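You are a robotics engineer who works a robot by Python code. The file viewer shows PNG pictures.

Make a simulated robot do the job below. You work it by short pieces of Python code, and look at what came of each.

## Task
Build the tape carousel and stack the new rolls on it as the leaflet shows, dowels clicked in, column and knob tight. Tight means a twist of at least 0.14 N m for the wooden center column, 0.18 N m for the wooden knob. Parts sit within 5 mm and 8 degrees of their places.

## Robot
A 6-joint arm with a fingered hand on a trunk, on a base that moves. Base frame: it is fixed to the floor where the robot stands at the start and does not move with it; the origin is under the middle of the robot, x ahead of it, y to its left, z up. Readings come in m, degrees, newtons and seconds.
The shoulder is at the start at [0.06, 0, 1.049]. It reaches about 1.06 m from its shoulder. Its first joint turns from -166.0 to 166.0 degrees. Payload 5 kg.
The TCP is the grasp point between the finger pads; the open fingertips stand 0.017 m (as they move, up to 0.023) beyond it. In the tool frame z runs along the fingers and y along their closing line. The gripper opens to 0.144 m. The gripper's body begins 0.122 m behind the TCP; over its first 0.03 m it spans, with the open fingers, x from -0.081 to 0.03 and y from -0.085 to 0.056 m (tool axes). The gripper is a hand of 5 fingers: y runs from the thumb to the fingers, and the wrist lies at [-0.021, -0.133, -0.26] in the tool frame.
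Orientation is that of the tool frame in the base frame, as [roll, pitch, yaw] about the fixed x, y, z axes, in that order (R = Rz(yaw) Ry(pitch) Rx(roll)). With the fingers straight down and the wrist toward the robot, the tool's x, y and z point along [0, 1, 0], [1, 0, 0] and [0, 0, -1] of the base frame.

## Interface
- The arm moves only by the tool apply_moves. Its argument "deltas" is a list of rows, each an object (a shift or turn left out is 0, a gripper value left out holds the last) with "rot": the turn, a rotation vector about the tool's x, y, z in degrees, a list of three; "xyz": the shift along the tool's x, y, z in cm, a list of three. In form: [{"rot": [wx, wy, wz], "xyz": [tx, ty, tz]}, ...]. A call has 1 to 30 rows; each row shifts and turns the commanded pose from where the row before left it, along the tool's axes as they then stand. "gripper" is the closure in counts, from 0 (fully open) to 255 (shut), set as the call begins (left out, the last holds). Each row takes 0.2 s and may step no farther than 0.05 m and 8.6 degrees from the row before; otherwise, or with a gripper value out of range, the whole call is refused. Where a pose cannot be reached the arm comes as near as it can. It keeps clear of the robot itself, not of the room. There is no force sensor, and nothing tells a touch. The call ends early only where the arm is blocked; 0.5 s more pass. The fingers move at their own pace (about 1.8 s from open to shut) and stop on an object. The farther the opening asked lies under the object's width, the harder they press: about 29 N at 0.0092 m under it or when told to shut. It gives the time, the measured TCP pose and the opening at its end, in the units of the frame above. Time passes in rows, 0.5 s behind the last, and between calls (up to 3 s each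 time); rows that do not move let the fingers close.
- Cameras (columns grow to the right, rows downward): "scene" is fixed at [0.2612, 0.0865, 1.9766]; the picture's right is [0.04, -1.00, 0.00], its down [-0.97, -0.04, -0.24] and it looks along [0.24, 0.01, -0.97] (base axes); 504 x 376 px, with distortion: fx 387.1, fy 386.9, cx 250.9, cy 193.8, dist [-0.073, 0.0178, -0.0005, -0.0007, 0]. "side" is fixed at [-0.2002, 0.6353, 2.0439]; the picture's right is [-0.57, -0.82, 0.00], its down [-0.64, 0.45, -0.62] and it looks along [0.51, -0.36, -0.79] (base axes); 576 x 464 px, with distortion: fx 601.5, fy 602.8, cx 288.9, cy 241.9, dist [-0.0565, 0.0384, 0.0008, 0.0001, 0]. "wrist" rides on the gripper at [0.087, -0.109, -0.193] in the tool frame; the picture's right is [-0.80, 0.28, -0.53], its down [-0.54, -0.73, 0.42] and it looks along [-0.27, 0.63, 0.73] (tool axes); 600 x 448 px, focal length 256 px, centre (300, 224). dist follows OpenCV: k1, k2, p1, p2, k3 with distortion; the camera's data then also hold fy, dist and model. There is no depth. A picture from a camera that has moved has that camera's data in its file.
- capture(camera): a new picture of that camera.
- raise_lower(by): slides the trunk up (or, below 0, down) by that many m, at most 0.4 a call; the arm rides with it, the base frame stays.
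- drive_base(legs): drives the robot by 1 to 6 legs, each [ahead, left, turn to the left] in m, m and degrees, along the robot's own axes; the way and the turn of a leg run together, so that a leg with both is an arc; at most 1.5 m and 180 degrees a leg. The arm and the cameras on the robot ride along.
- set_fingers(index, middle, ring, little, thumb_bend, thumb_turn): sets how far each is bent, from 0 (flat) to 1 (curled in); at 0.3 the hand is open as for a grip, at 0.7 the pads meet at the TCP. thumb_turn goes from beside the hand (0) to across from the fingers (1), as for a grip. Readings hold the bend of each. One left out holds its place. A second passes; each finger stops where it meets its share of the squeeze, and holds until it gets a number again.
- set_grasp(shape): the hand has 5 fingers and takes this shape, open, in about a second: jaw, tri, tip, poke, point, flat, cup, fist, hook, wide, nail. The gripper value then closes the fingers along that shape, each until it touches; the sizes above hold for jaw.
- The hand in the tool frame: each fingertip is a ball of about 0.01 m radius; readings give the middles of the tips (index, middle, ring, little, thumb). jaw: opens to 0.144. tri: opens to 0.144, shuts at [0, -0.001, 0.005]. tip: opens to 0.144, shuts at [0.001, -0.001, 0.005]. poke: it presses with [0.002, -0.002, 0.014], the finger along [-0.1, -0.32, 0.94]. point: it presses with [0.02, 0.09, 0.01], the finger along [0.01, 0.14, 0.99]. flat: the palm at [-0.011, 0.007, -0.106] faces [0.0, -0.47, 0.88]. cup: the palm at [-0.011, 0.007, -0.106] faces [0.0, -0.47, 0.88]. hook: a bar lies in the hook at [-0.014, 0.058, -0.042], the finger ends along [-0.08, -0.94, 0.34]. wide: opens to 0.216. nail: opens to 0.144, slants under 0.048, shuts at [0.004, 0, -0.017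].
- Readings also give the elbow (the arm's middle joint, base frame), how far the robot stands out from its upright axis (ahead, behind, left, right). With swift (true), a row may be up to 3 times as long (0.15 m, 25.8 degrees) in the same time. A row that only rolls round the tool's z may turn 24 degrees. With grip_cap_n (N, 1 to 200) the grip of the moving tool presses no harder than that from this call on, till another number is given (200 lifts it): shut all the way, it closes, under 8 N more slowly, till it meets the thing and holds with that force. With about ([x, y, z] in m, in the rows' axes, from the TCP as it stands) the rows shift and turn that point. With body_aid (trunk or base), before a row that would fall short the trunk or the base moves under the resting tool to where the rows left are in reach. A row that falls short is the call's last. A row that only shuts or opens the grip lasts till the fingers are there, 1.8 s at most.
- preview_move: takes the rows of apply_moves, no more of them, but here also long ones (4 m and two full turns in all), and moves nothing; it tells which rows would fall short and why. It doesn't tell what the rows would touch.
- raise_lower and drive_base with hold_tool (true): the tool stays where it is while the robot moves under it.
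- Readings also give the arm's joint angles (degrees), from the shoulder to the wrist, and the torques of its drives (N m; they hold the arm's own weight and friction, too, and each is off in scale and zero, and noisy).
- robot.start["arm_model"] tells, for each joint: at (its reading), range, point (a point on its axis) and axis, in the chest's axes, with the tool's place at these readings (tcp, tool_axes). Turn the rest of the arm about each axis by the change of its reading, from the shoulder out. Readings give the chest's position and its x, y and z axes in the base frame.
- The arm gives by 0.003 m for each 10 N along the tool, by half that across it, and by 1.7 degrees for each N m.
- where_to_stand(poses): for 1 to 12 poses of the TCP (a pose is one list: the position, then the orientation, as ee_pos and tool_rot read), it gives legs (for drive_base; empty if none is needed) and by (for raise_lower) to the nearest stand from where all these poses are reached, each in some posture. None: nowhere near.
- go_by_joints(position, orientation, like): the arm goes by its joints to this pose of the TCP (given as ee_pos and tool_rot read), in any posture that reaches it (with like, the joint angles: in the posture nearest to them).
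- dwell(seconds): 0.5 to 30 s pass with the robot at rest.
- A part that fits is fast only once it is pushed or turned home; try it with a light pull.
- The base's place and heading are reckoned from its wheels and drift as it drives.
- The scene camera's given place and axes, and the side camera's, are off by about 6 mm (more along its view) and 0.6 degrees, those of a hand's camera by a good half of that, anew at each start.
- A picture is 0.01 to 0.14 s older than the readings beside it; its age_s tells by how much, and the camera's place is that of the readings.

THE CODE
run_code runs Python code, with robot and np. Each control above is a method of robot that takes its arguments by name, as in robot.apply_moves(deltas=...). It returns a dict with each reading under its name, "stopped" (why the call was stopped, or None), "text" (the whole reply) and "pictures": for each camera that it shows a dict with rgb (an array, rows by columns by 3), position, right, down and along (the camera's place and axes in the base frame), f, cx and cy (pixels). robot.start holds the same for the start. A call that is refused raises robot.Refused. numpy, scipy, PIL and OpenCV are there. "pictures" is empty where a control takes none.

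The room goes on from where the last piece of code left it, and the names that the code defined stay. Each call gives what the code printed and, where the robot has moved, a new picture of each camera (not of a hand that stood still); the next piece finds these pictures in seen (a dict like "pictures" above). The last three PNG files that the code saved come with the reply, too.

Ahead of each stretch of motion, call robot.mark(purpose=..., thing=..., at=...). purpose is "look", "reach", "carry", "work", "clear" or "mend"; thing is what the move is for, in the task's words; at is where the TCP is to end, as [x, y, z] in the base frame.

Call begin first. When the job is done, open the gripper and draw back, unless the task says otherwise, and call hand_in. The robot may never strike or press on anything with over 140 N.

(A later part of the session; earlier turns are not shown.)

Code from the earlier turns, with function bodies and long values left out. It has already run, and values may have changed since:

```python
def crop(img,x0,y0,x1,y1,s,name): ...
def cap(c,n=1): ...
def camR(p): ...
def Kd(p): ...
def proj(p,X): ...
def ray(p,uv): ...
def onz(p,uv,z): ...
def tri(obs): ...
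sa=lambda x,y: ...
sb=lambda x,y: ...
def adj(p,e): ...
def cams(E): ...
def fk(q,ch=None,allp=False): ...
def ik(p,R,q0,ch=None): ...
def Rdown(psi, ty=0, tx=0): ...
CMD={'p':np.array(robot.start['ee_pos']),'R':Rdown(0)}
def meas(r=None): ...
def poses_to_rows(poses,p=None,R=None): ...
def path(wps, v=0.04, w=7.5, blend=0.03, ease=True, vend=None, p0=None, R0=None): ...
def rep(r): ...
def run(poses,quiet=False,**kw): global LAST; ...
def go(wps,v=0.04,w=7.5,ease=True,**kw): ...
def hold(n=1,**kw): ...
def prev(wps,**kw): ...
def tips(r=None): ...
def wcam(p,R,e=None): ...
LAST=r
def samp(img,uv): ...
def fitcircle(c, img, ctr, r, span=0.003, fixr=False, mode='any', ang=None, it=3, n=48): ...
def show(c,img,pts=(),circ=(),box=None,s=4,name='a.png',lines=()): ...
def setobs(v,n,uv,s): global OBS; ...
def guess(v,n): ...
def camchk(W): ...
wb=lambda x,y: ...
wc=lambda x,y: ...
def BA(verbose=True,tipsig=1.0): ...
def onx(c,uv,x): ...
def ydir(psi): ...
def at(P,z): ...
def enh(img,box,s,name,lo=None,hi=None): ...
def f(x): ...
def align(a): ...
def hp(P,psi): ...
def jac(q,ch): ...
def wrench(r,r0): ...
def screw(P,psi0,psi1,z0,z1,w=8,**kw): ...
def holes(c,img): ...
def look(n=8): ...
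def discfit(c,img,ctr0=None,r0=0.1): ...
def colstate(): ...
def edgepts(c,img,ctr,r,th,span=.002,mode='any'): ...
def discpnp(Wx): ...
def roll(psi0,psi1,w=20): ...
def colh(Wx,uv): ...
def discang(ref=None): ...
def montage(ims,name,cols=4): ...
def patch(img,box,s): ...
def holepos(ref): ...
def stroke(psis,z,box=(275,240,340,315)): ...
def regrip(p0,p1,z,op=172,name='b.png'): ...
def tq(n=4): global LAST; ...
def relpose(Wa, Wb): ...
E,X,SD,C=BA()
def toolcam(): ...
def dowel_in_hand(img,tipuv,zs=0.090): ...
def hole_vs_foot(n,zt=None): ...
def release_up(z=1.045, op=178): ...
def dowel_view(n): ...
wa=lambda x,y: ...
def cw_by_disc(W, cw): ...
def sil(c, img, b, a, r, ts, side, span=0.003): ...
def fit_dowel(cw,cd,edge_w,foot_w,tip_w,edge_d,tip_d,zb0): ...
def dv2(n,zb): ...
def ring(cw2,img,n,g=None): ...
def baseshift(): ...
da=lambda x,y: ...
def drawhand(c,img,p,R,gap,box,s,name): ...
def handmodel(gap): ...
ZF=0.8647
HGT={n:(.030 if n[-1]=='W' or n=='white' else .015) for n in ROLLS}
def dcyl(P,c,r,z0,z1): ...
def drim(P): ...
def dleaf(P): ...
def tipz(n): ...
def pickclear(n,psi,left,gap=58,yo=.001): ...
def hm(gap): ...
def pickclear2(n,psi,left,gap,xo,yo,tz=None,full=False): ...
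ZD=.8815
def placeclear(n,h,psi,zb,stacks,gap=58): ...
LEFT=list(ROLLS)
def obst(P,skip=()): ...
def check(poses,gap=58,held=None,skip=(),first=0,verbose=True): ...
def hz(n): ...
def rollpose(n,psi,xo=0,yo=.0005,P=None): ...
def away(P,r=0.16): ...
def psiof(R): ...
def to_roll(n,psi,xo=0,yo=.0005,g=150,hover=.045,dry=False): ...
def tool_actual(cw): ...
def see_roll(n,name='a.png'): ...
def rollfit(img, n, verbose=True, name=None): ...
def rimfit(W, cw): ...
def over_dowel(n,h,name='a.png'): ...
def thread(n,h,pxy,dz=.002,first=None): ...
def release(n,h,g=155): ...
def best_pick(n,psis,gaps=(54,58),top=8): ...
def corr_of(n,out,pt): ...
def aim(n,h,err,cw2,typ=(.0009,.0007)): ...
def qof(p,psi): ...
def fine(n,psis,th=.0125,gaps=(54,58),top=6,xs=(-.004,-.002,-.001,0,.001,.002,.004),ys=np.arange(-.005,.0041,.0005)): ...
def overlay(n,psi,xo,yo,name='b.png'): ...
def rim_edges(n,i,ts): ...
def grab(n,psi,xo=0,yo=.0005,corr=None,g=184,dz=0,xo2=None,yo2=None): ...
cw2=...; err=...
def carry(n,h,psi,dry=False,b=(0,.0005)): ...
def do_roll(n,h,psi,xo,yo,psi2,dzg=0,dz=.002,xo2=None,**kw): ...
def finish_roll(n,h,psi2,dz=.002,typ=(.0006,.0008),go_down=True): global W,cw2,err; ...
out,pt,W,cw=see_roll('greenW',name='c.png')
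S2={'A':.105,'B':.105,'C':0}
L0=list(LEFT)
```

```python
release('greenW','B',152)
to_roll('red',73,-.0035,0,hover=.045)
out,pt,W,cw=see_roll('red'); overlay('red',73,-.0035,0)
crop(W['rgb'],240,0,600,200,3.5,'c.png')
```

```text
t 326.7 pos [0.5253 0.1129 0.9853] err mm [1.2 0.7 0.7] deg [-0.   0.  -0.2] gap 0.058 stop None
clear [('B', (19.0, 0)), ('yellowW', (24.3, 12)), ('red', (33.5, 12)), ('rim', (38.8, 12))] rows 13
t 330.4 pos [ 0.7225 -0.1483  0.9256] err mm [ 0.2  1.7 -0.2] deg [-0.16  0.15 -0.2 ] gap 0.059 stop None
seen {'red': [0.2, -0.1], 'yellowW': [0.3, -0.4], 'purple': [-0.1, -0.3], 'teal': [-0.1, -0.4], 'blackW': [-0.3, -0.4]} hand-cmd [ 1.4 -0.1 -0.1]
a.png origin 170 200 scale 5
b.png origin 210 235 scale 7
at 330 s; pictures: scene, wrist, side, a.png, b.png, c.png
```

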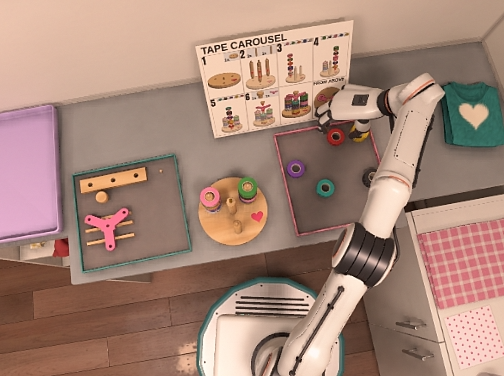

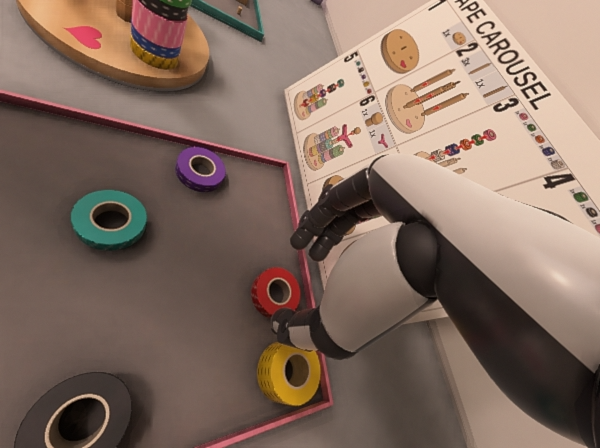

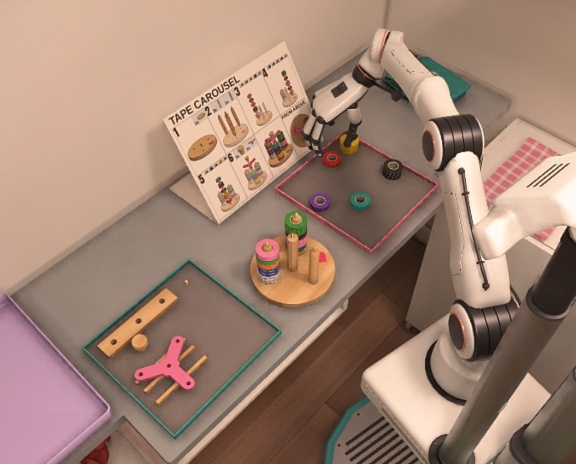

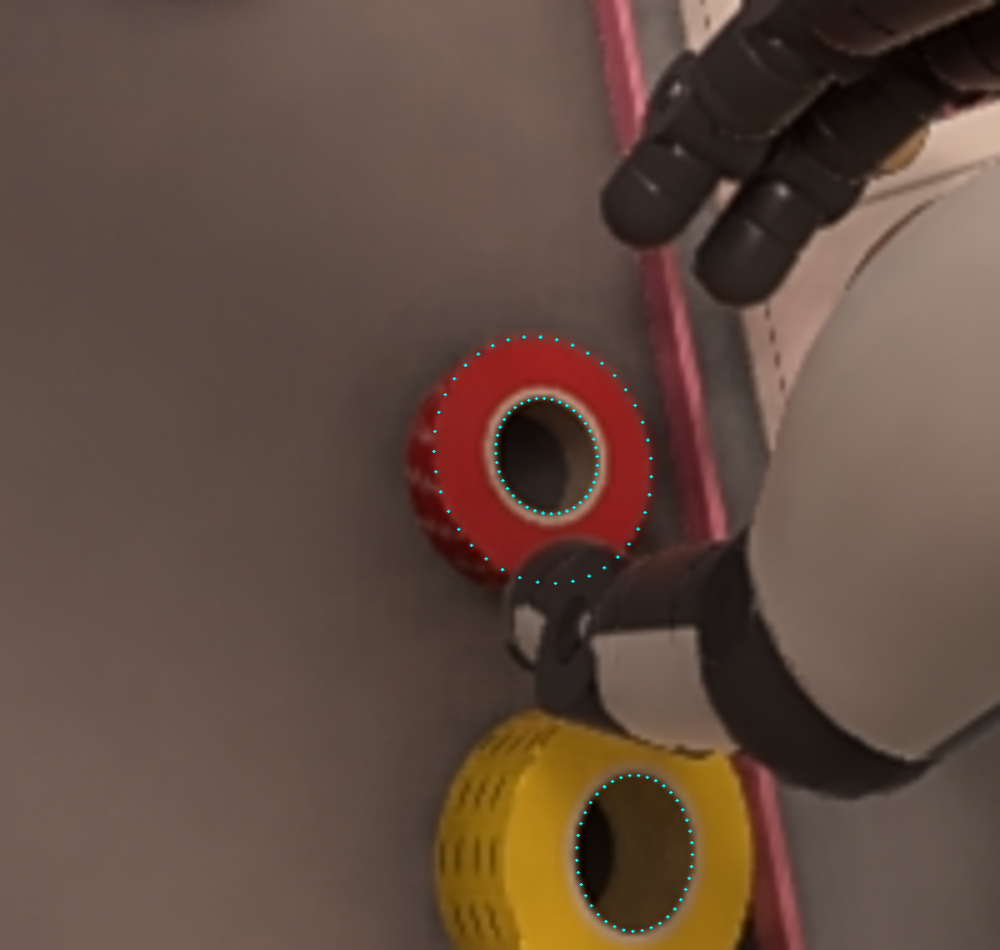

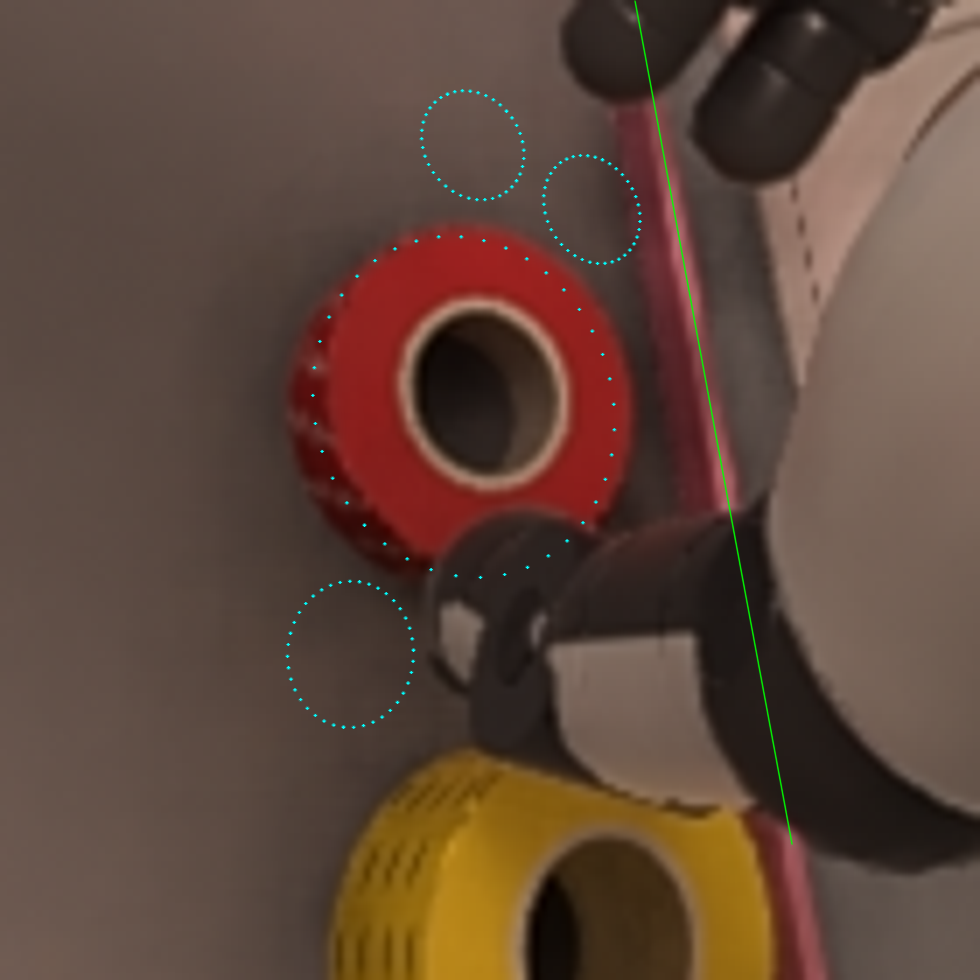

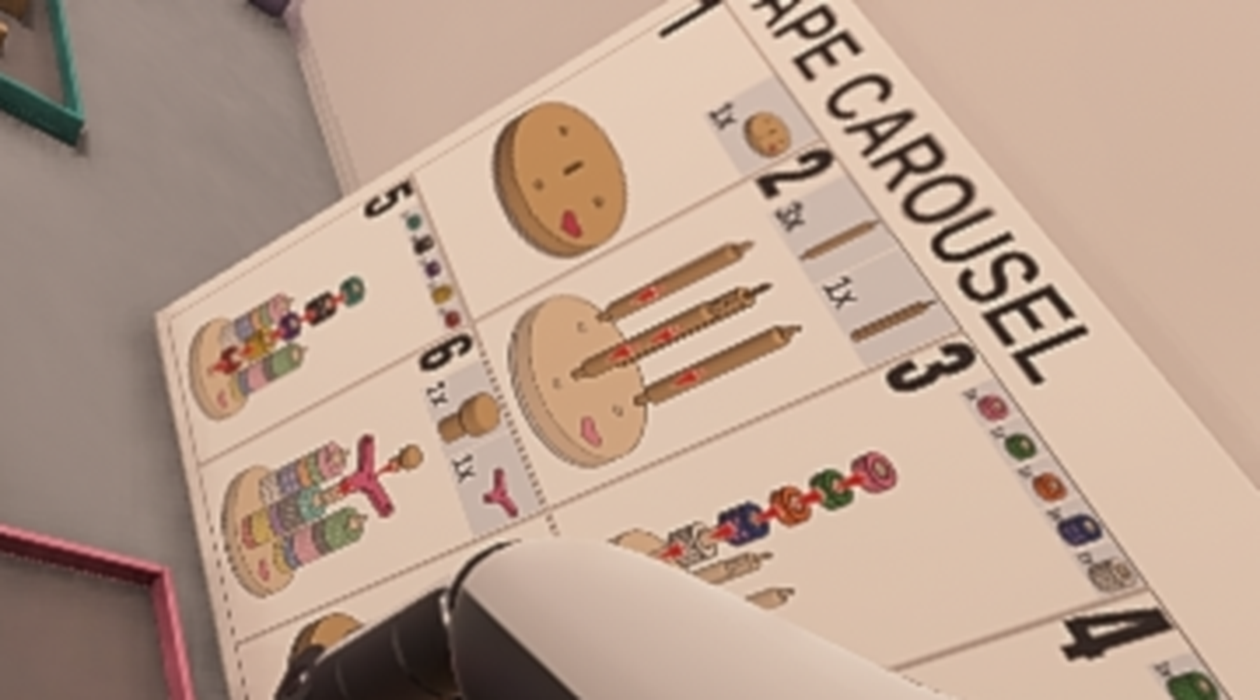

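```python
print(pickclear2('red',73,LEFT,58,-.002,0,tz=ZF+.013,full=True))
print(do_roll('red','C',73,-.0035,0,-62,dzg=0.0008,xo2=-.002,go_down=False))
```

```text
{'rim': np.float64(3.3), 'leaf': np.float64(35.7), 'red': np.float64(4.5), 'yellowW': np.float64(2.7)}
corr [-1.1  0.8  0. ]
t 332.0 pos [ 0.7238 -0.1478  0.8829] err mm [1.1 1.8 1.3] deg [-0.16  0.15 -0.2 ] gap 0.0593 stop None
open tips [[12.0, 39.2, 6.4], [-11.9, 40.6, 6.7], [-0.3, -41.1, 3.6]] change [[0.0, 0.0, 0.0], [0.0, 0.0, 0.0], [0.0, 0.0, 0.0]]
t 332.9 pos [ 0.7239 -0.148   0.8828] err mm [1.2 1.6 1.2] deg [-0.26  0.18 -0.1 ] gap 0.0444 stop None
shut tips [[12.9, 29.7, 5.5], [-12.0, 32.3, 5.2], [-0.5, -34.5, 4.0]]
roll in hand: core fit [-1.6 -0.9  1.1] 0.27 full [-1.4 -1.3  0.6] tilt [-0.5 -1.2] r 12.5 cost 37.7
clear [('C', (8.1, 21)), ('col', (22.4, 18)), ('B', (22.5, 15)), ('yellowW', (43.0, 3))] rows 22
t 338.5 pos [0.4261 0.1357 1.033 ] err mm [0.7 1.5 0.9] deg [-0.19  0.35  0.2 ] gap 0.0415 stop None
rim [0.  0.9 0. ] 100.55 0.08 arc 206
roll in hand: core fit [-2.5 -0.6  1.1] 0.39 full [-2.2 -0.6  1.4] tilt [ 1.3 -2.2] r 12.66 cost 68.6
hand-cmd [ 1.4  0.8 -0.1] ee-cmd [0.7 1.5 0.9] roll-dowel [ 0.6 -0.4  0. ]
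b.png origin 100 160 scale 4
aim [0.4253 0.1346] shift [-0.1  0.4]
CHECK AIM
False
at 339 s; pictures: scene, wrist, side, b.png
```

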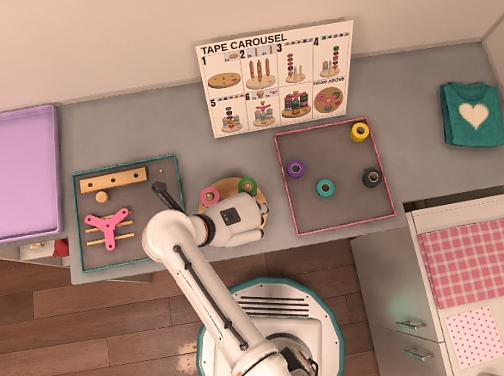

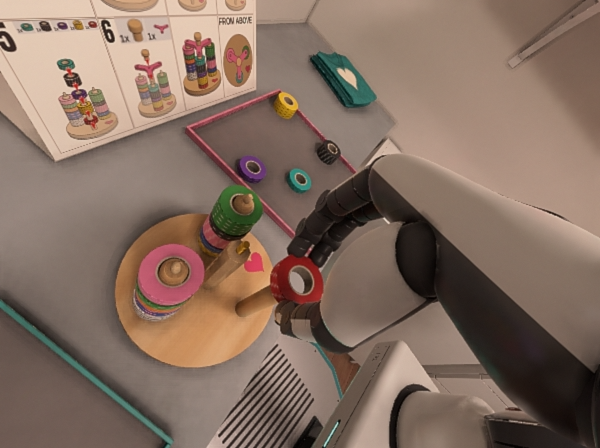

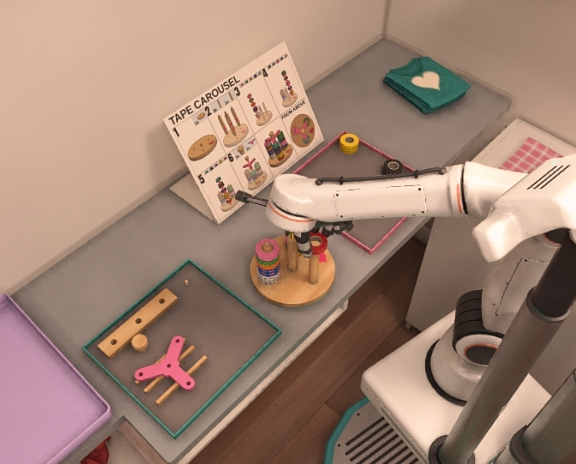

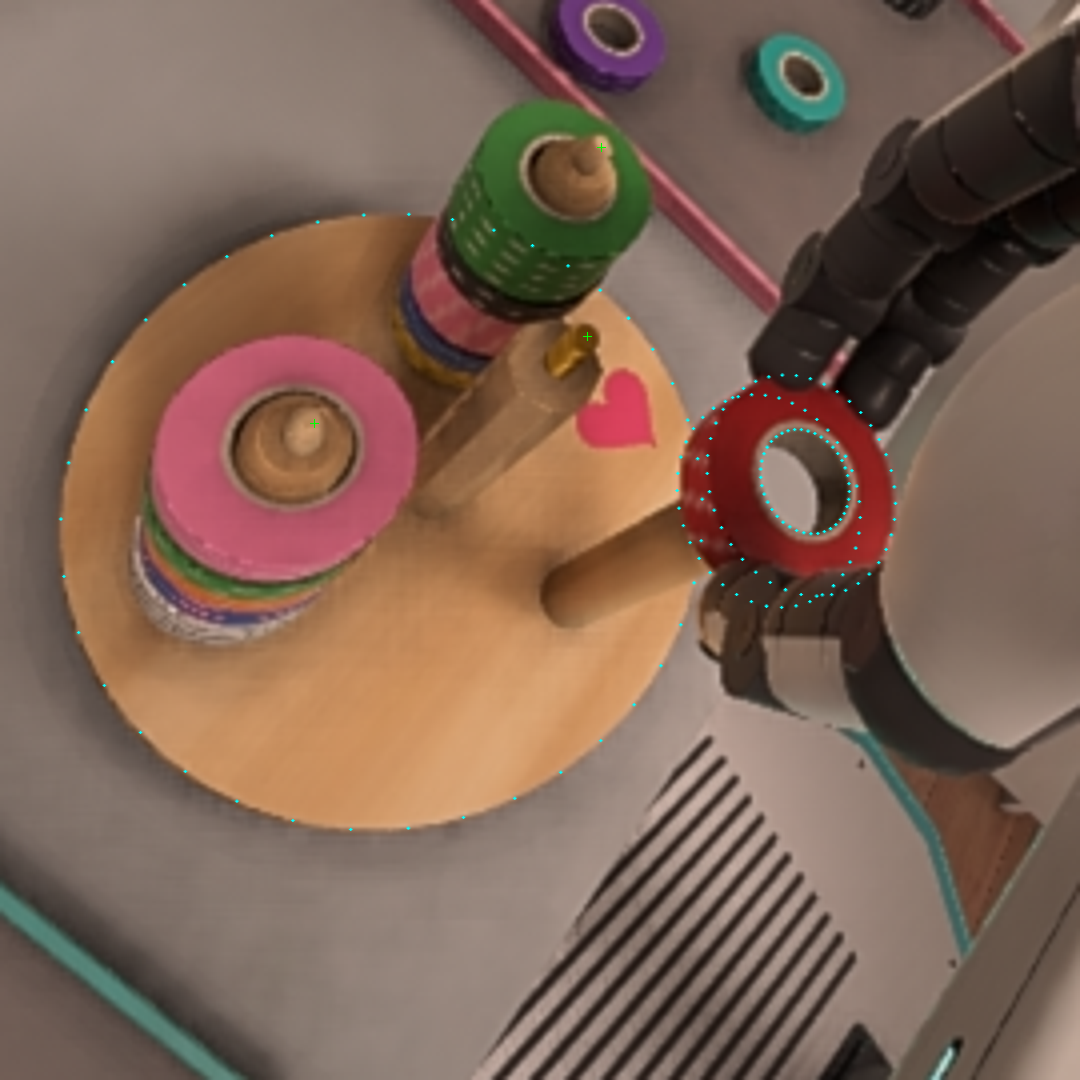

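```python
r0=thread('red','C',[0.4252,0.1346],dz=.008)
W=cap('wrist',6); crop(W['rgb'],100,160,400,430,3.6,'a.png')
fine('yellowW',range(-62,10,6),.023,gaps=(58,),top=16,xs=(-.002,0,.002),ys=np.arange(-.003,.0031,.001))
```

```text
t 341.2 pos [0.4262 0.135  0.9069] err mm [1.  0.4 1.3] deg [ 0.05 -0.09 -0.3 ] gap 0.0416 stop None
tips [[11.700000000000001, 28.299999999999997, 4.7], [-12.200000000000001, 30.700000000000003, 6.1000000000000005], [1.2, -34.5, 3.9]] before [[12.0, 27.900000000000002, 4.5], [-13.5, 31.4, 6.3], [1.2, -34.5, 3.9]]
(3.8, -20, 58, 0, 0.001, {'rim': 3.8, 'yellowW': 4.2})
(3.8, -14, 58, 0, 0.001, {'rim': 3.8, 'yellowW': 4.2})
(3.8, 4, 58, 0, 0.001, {'rim': 3.8, 'yellowW': 4.2})
(3.7, -8, 58, 0, 0.001, {'rim': 3.7, 'yellowW': 4.2})
(3.6, -2, 58, 0, 0.001, {'rim': 3.6, 'yellowW': 4.2})
(3.4, -26, 58, -0.002, 0.001, {'rim': 3.5, 'yellowW': 3.7})
(3.1, -56, 58, 0, -0.001, {'rim': 3.1, 'yellowW': 3.5})
(3.1, -50, 58, 0.002, -0.001, {'rim': 3.2, 'yellowW': 3.5})
(3.0, -62, 58, 0, -0.001, {'rim': 3.0, 'yellowW': 3.5})
(3.0, -44, 58, 0, -0.001, {'rim': 3.0, 'yellowW': 3.4})
(3.0, -38, 58, 0, -0.001, {'rim': 3.0, 'yellowW': 3.5})
(3.0, -32, 58, -0.002, 0.001, {'rim': 3.1, 'yellowW': 3.7})
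at 341 s; pictures: scene, wrist, side, a.png
```

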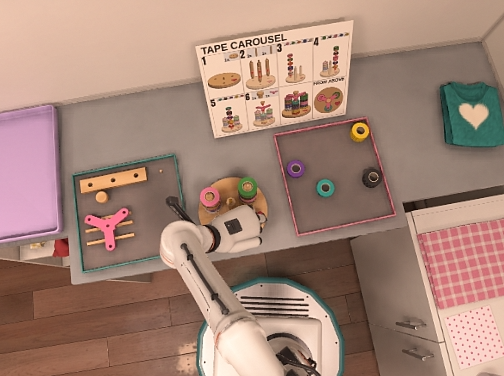

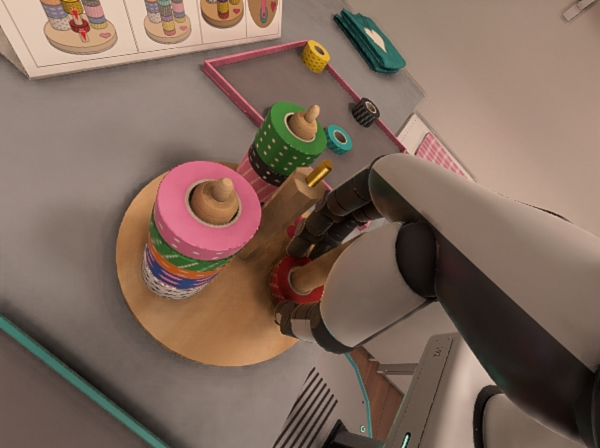

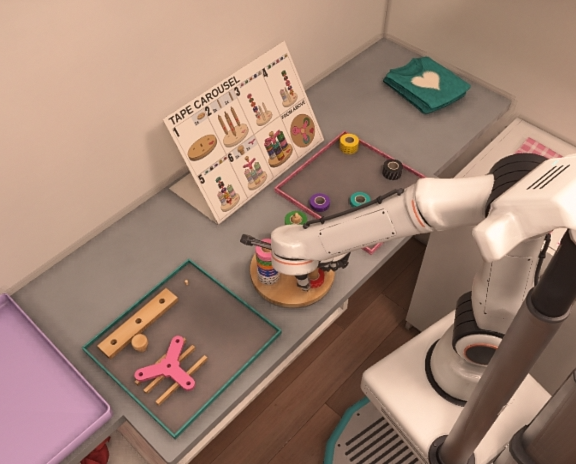

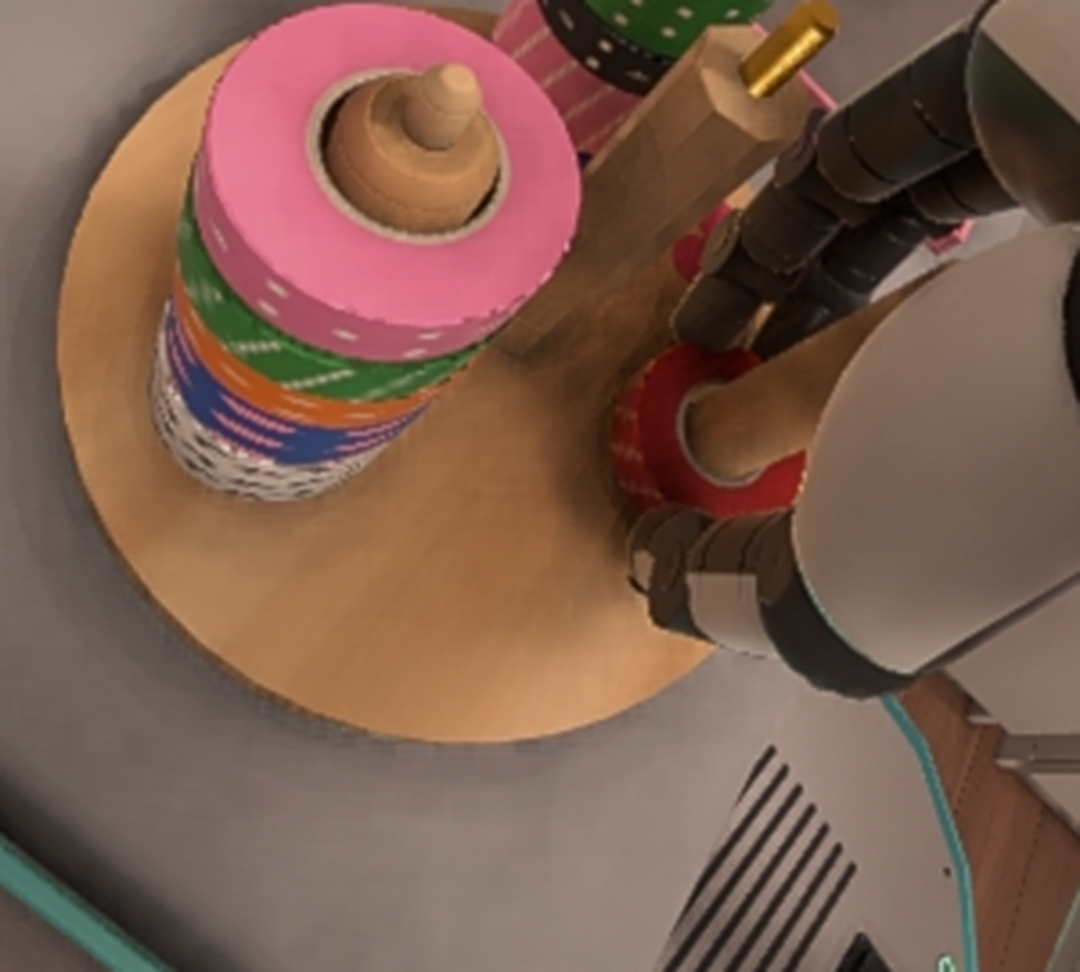

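```python
release('red','C',152)
to_roll('yellowW',-54,0,0,hover=.045)
out,pt,W,cw=see_roll('yellowW',name='c.png')
if 'yellowW' in out: print(do_roll('yellowW','C',-54,0,0,-64,dzg=0.0015,dz=.001,typ=(.001,.0006)))
fine('purple',range(-60,20,4),.013,gaps=(58,),top=20,xs=(-.002,0,.002),ys=np.arange(-.002,.0021,.001))
```

```text
t 342.9 pos [0.4262 0.1351 0.9074] err mm [1.  0.5 1.8] deg [ 0.05 -0.09 -0.3 ] gap 0.058 stop None
clear [('C', (5.9, 0)), ('disc', (12.2, 0)), ('B', (23.8, 8)), ('col', (24.1, 6))] rows 19
t 347.3 pos [ 0.7423 -0.2242  0.9365] err mm [ 0.2 -0.8  0.2] deg [ 0.02  0.14 -0.1 ] gap 0.0585 stop None
seen {'yellowW': [1.0, 0.9], 'blackW': [0.5, 0.9]} hand-cmd [ 2.6  1.  -0.9]
c.png origin 170 200 scale 5
corr [-1.4 -0.5  0. ]
t 349.2 pos [ 0.7405 -0.2231  0.8933] err mm [-0.2  0.8  0.5] deg [-0.12  0.16  0.1 ] gap 0.0588 stop None
open tips [[12.1, 39.3, 6.1], [-12.0, 39.2, 4.8], [-0.3, -41.1, 4.8]] change [[0.0, 0.0, 0.0], [0.0, 0.0, 0.0], [0.0, 0.0, 0.0]]
t 350.5 pos [ 0.7407 -0.2231  0.8932] err mm [0.  0.8 0.4] deg [-0.12  0.16  0.1 ] gap 0.0446 stop None
shut tips [[11.6, 31.7, 4.7], [-13.0, 31.3, 5.2], [0.4, -32.4, 4.2]]
roll in hand: core fit [ 0.   1.8 -3.4] 0.22 full [ 0.4  1.6 -3.8] tilt [ 1.4 -1.6] r 12.59 cost 35.7
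clear [('C', (8.4, 17)), ('col', (24.0, 15)), ('B', (25.0, 13)), ('sB', (44.3, 14))] rows 18
t 355.2 pos [0.4228 0.1367 1.0438] err mm [0.1 0.9 1.2] deg [0.   0.45 0.1 ] gap 0.0425 stop None
rim [-0.  -0.2  0. ] 100.3 0.08 arc 208
roll in hand: core fit [ 0.5  0.8 -3.4] 0.22 full [ 0.6  0.7 -3.5] tilt [ 2.  -0.5] r 12.48 cost 47.7
hand-cmd [1.6 0.4 0.5] ee-cmd [0.1 0.9 1.2] roll-dowel [1.6 1.  0. ]
b.png origin 100 160 scale 4
aim [0.4215 0.1347] shift [-1.2 -1.1]
t 357.7 pos [0.4235 0.1348 0.9255] err mm [2.  0.1 1.4] deg [0.   0.45 0.1 ] gap 0.0425 stop None
tips [[12.4, 32.2, 6.0], [-11.9, 31.7, 6.2], [0.4, -33.9, 3.5]] before [[12.4, 32.2, 6.0], [-11.9, 31.7, 6.2], [-0.2, -33.7, 4.0]]
True
(4.5, -16, 58, 0, 0.0, {'rim': 7.7, 'purple': 4.5})
(4.5, 16, 58, 0, 0.0, {'purple': 4.5})
(4.4, -24, 58, 0.002, 0.0, {'rim': 4.7, 'purple': 4.5})
(4.4, -20, 58, 0, 0.0, {'rim': 5.5, 'purple': 4.4})
(4.4, -12, 58, -0.002, 0.0, {'purple': 4.5})
(4.4, -8, 58, -0.002, 0.0, {'purple': 4.5})
(4.4, -4, 58, -0.002, 0.0, {'purple': 4.5})
(4.4, 0, 58, -0.002, 0.0, {'purple': 4.5})
(4.4, 4, 58, -0.002, 0.0, {'purple': 4.5})
(4.4, 8, 58, -0.002, 0.0, {'purple': 4.5})
(4.4, 12, 58, -0.002, 0.0, {'purple': 4.5})
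(3.2, -28, 58, 0.002, -0.001, {'rim': 3.3, 'purple': 3.5})
(2.0, -32, 58, 0.002, -0.002, {'rim': 2.1, 'purple': 2.5})
(0.6, -36, 58, 0.002, -0.002, {'rim': 0.7, 'purple': 2.5})
(-1.0, -40, 58, 0.002, -0.002, {'rim': -0.9, 'purple': 2.5})
(-2.5, -44, 58, 0.002, -0.002, {'rim': -2.4, 'purple': 2.5})
(-3.7, -48, 58, 0.002, -0.002, {'rim': -3.6, 'purple': 2.5})
(-4.7, -52, 58, 0.002, -0.002, {'rim': -4.6, 'purple': 2.5})
(-5.4, -56, 58, 0.002, -0.002, {'rim': -5.3, 'purple': 2.5})
(-5.8, -60, 58, 0.002, -0.002, {'rim': -5.7, 'purple': 2.5})
at 358 s; pictures: scene, wrist, side, c.png, b.png, a.png
```

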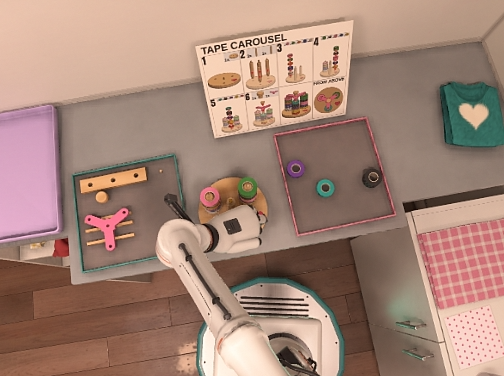

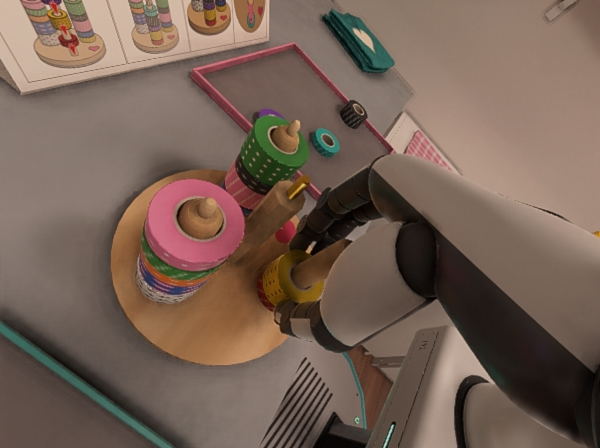

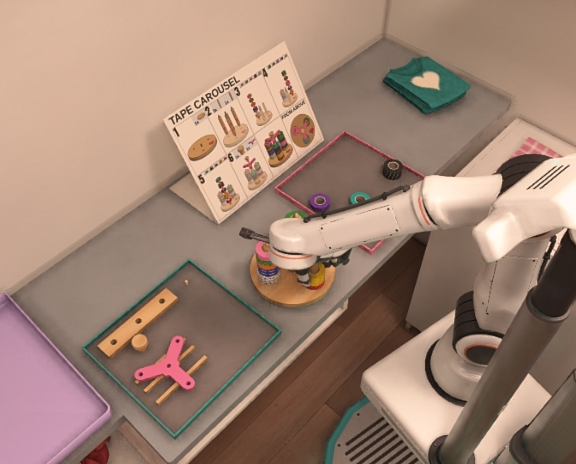

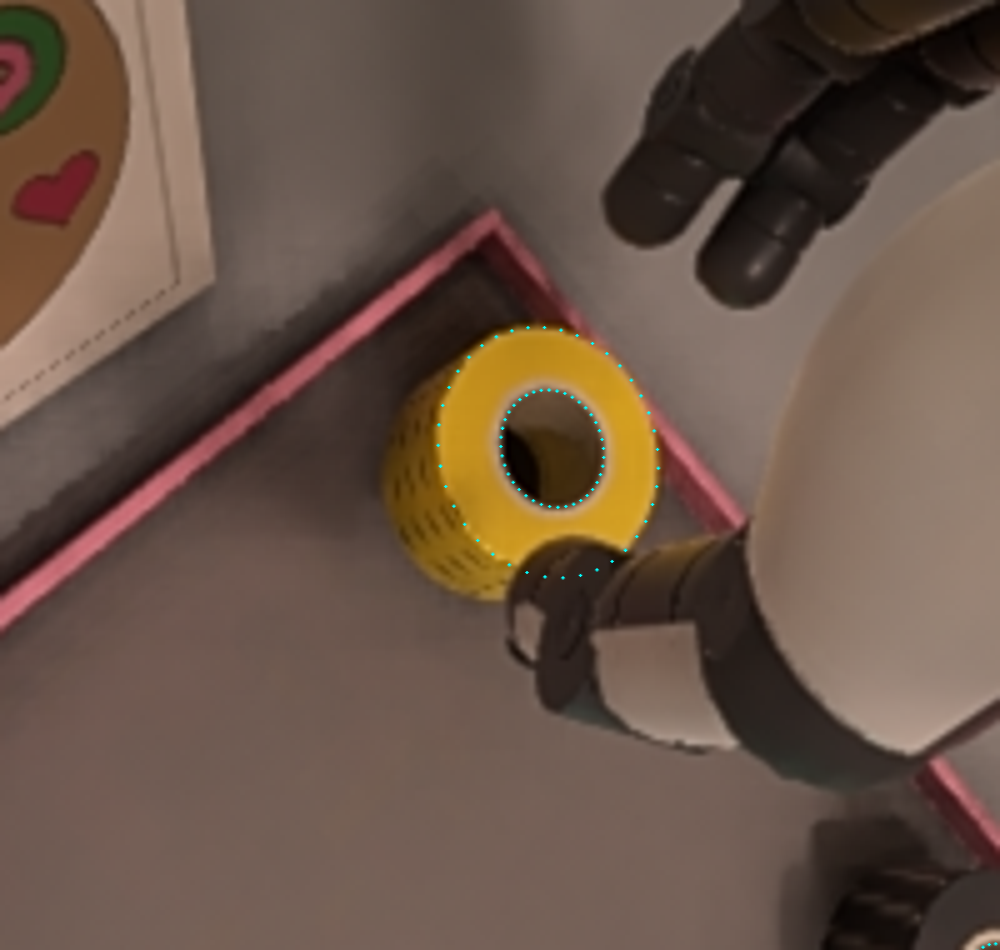

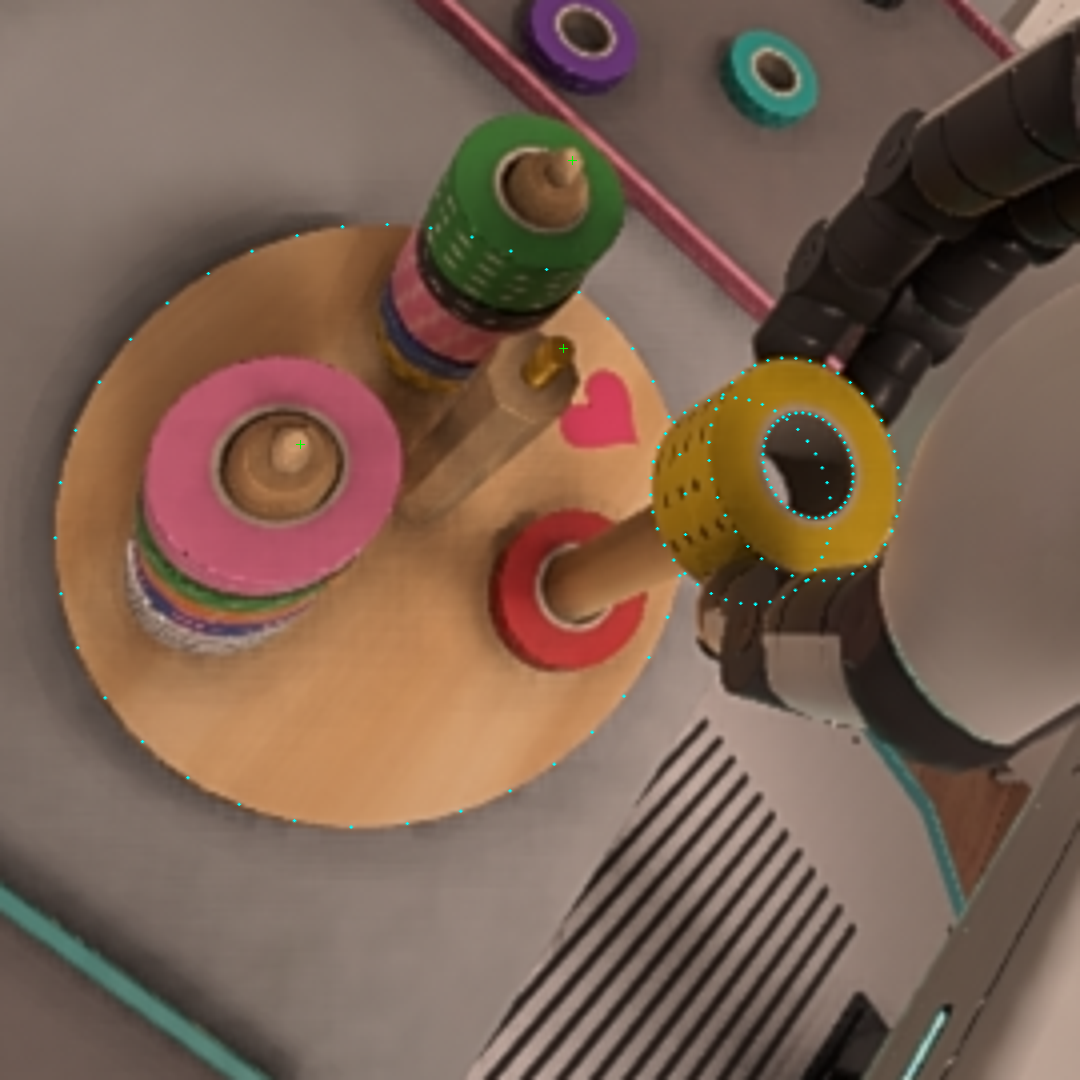

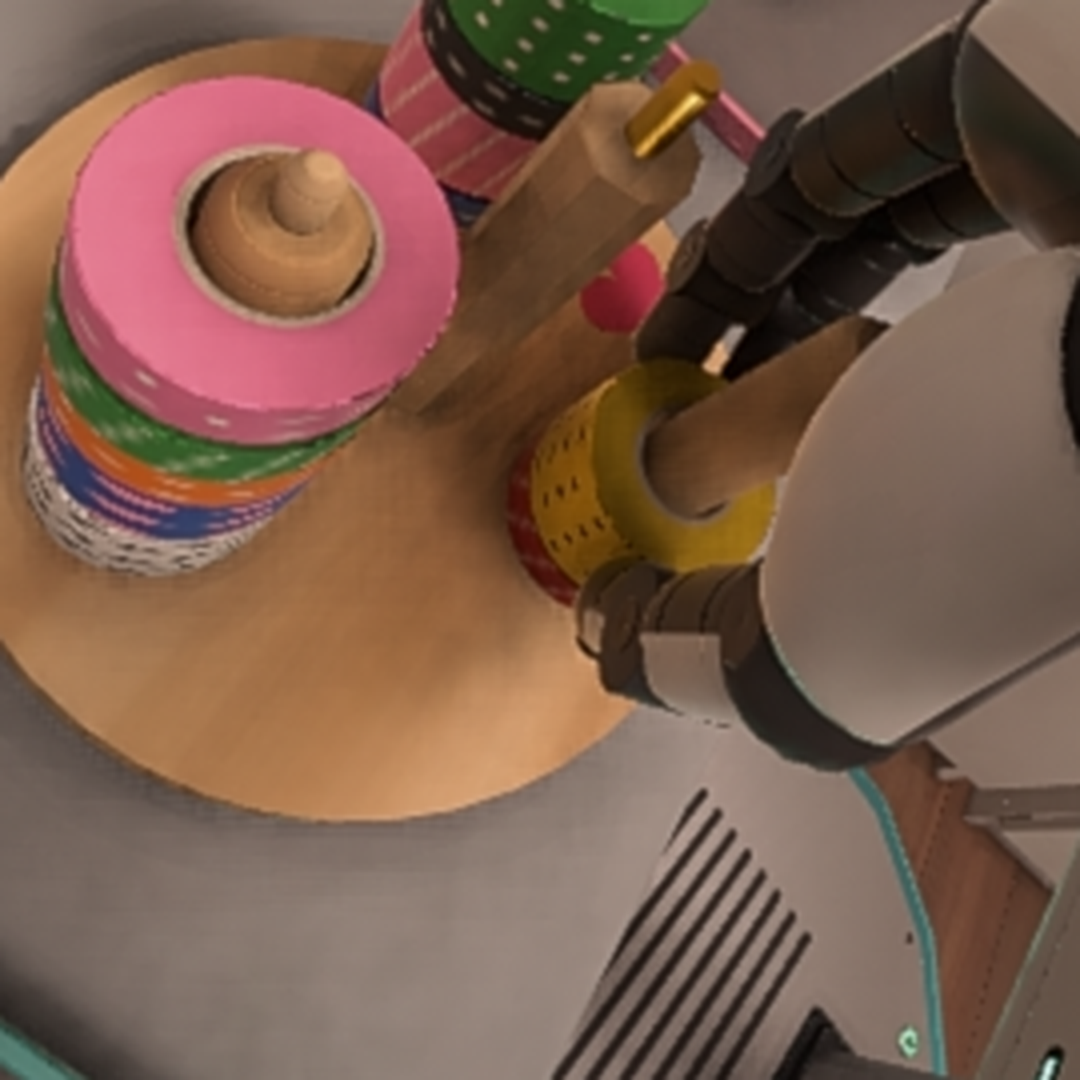

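```python
release('yellowW','C',152)
to_roll('purple',-18,0,0.0005,hover=.045)
out,pt,W,cw=see_roll('purple',name='c.png')
cl=check([(rollpose('purple',-18),Rdown(-18))],skip=('table','purple'))
if 'purple' in out and cl>3: print(do_roll('purple','C',-18,0,0.0005,-62,dzg=0.0005,dz=.001,typ=(.0014,.0005)))
fine('blackW',range(-80,0,8),.023,gaps=(58,),top=20,xs=(0,),ys=np.arange(-.002,.0021,.001))
```

```text
t 359.2 pos [0.4229 0.1366 0.9247] err mm [1.4 1.9 0.6] deg [0.05 0.36 0.1 ] gap 0.0575 stop None
clear [('C', (15.0, 0)), ('col', (29.0, 6)), ('disc', (30.5, 0)), ('sB', (31.3, 0))] rows 14
t 363.0 pos [ 0.6169 -0.0269  0.9279] err mm [0.1 1.4 2.1] deg [-0.06  0.13  0.1 ] gap 0.0582 stop None
seen {'purple': [-0.7, 0.5], 'teal': [-0.5, -0.3]} hand-cmd [-0.2  1.9  0.9]
c.png origin 170 200 scale 5
clear [('rim', (5.6, 0)), ('B', (38.0, 0)), ('sB', (57.3, 0)), ('teal', (60.6, 0))] rows 1
corr [-0.4 -0.7  0. ]
t 364.5 pos [ 0.6159 -0.0273  0.8826] err mm [-0.4  1.7  1.3] deg [ 0.03  0.1  -0.  ] gap 0.0582 stop None
open tips [[11.6, 40.2, 6.0], [-11.8, 38.9, 6.1], [0.3, -41.0, 5.2]] change [[0.0, 0.0, 0.0], [0.0, 0.0, 0.0], [0.0, 0.0, 0.0]]
t 365.8 pos [ 0.616  -0.0273  0.8825] err mm [-0.3  1.7  1.2] deg [-0.06  0.13 -0.  ] gap 0.0443 stop None
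shut tips [[12.1, 32.2, 5.4], [-11.5, 31.9, 4.9], [-0.5, -32.0, 3.9]]
roll in hand: core fit [-0.7  1.1  1.1] 0.32 full [-1.2  1.6  2. ] tilt [-0.4 -0.8] r 12.62 cost 32.4
clear [('C', (9.0, 13)), ('col', (23.2, 10)), ('B', (23.8, 9)), ('sB', (44.3, 9))] rows 14
t 369.7 pos [0.4246 0.1371 1.0329] err mm [1.  1.6 0.8] deg [ 0.17  0.32 -0.  ] gap 0.0438 stop None
rim [0.  0.4 0. ] 100.58 0.08 arc 210
roll in hand: core fit [-1.   0.5  1.1] 0.34 full [-0.5  0.7  0.6] tilt [-0.3 -5.8] r 12.41 cost 67.1
hand-cmd [0.5 0.9 0. ] ee-cmd [1.  1.6 0.8] roll-dowel [-0.4  1.   0. ]
b.png origin 100 160 scale 4
aim [0.4234 0.1348] shift [-0.2 -0.8]
t 372.0 pos [0.423  0.1359 0.9447] err mm [-0.4  1.1  1.1] deg [ 0.01 -0.22 -0.2 ] gap 0.0439 stop None
tips [[11.4, 31.5, 6.7], [-11.799999999999999, 30.5, 5.3], [0.5, -33.2, 4.6]] before [[11.4, 31.5, 6.7], [-11.799999999999999, 30.5, 5.3], [0.5, -33.2, 4.6]]
True
(4.4, -16, 58, 0, 0.0, {'rim': 5.2, 'blackW': 4.4})
(4.4, -8, 58, 0, 0.0, {'rim': 7.7, 'blackW': 4.4})
(3.9, -24, 58, 0, 0.001, {'rim': 3.9, 'blackW': 4.2})
(3.3, -32, 58, 0, 0.002, {'rim': 3.3, 'blackW': 3.3})
(3.0, -80, 58, 0, -0.001, {'rim': 3.0, 'blackW': 3.5})
(3.0, -72, 58, 0, -0.001, {'rim': 3.0, 'blackW': 3.4})
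(3.0, -64, 58, 0, -0.001, {'rim': 3.0, 'blackW': 3.4})
(3.0, -56, 58, 0, -0.001, {'rim': 3.0, 'blackW': 3.5})
(3.0, -48, 58, 0, -0.001, {'rim': 3.0, 'blackW': 3.5})
(3.0, -40, 58, 0, -0.001, {'rim': 3.0, 'blackW': 3.4})
at 372 s; pictures: scene, wrist, side, c.png, b.png, a.png
```

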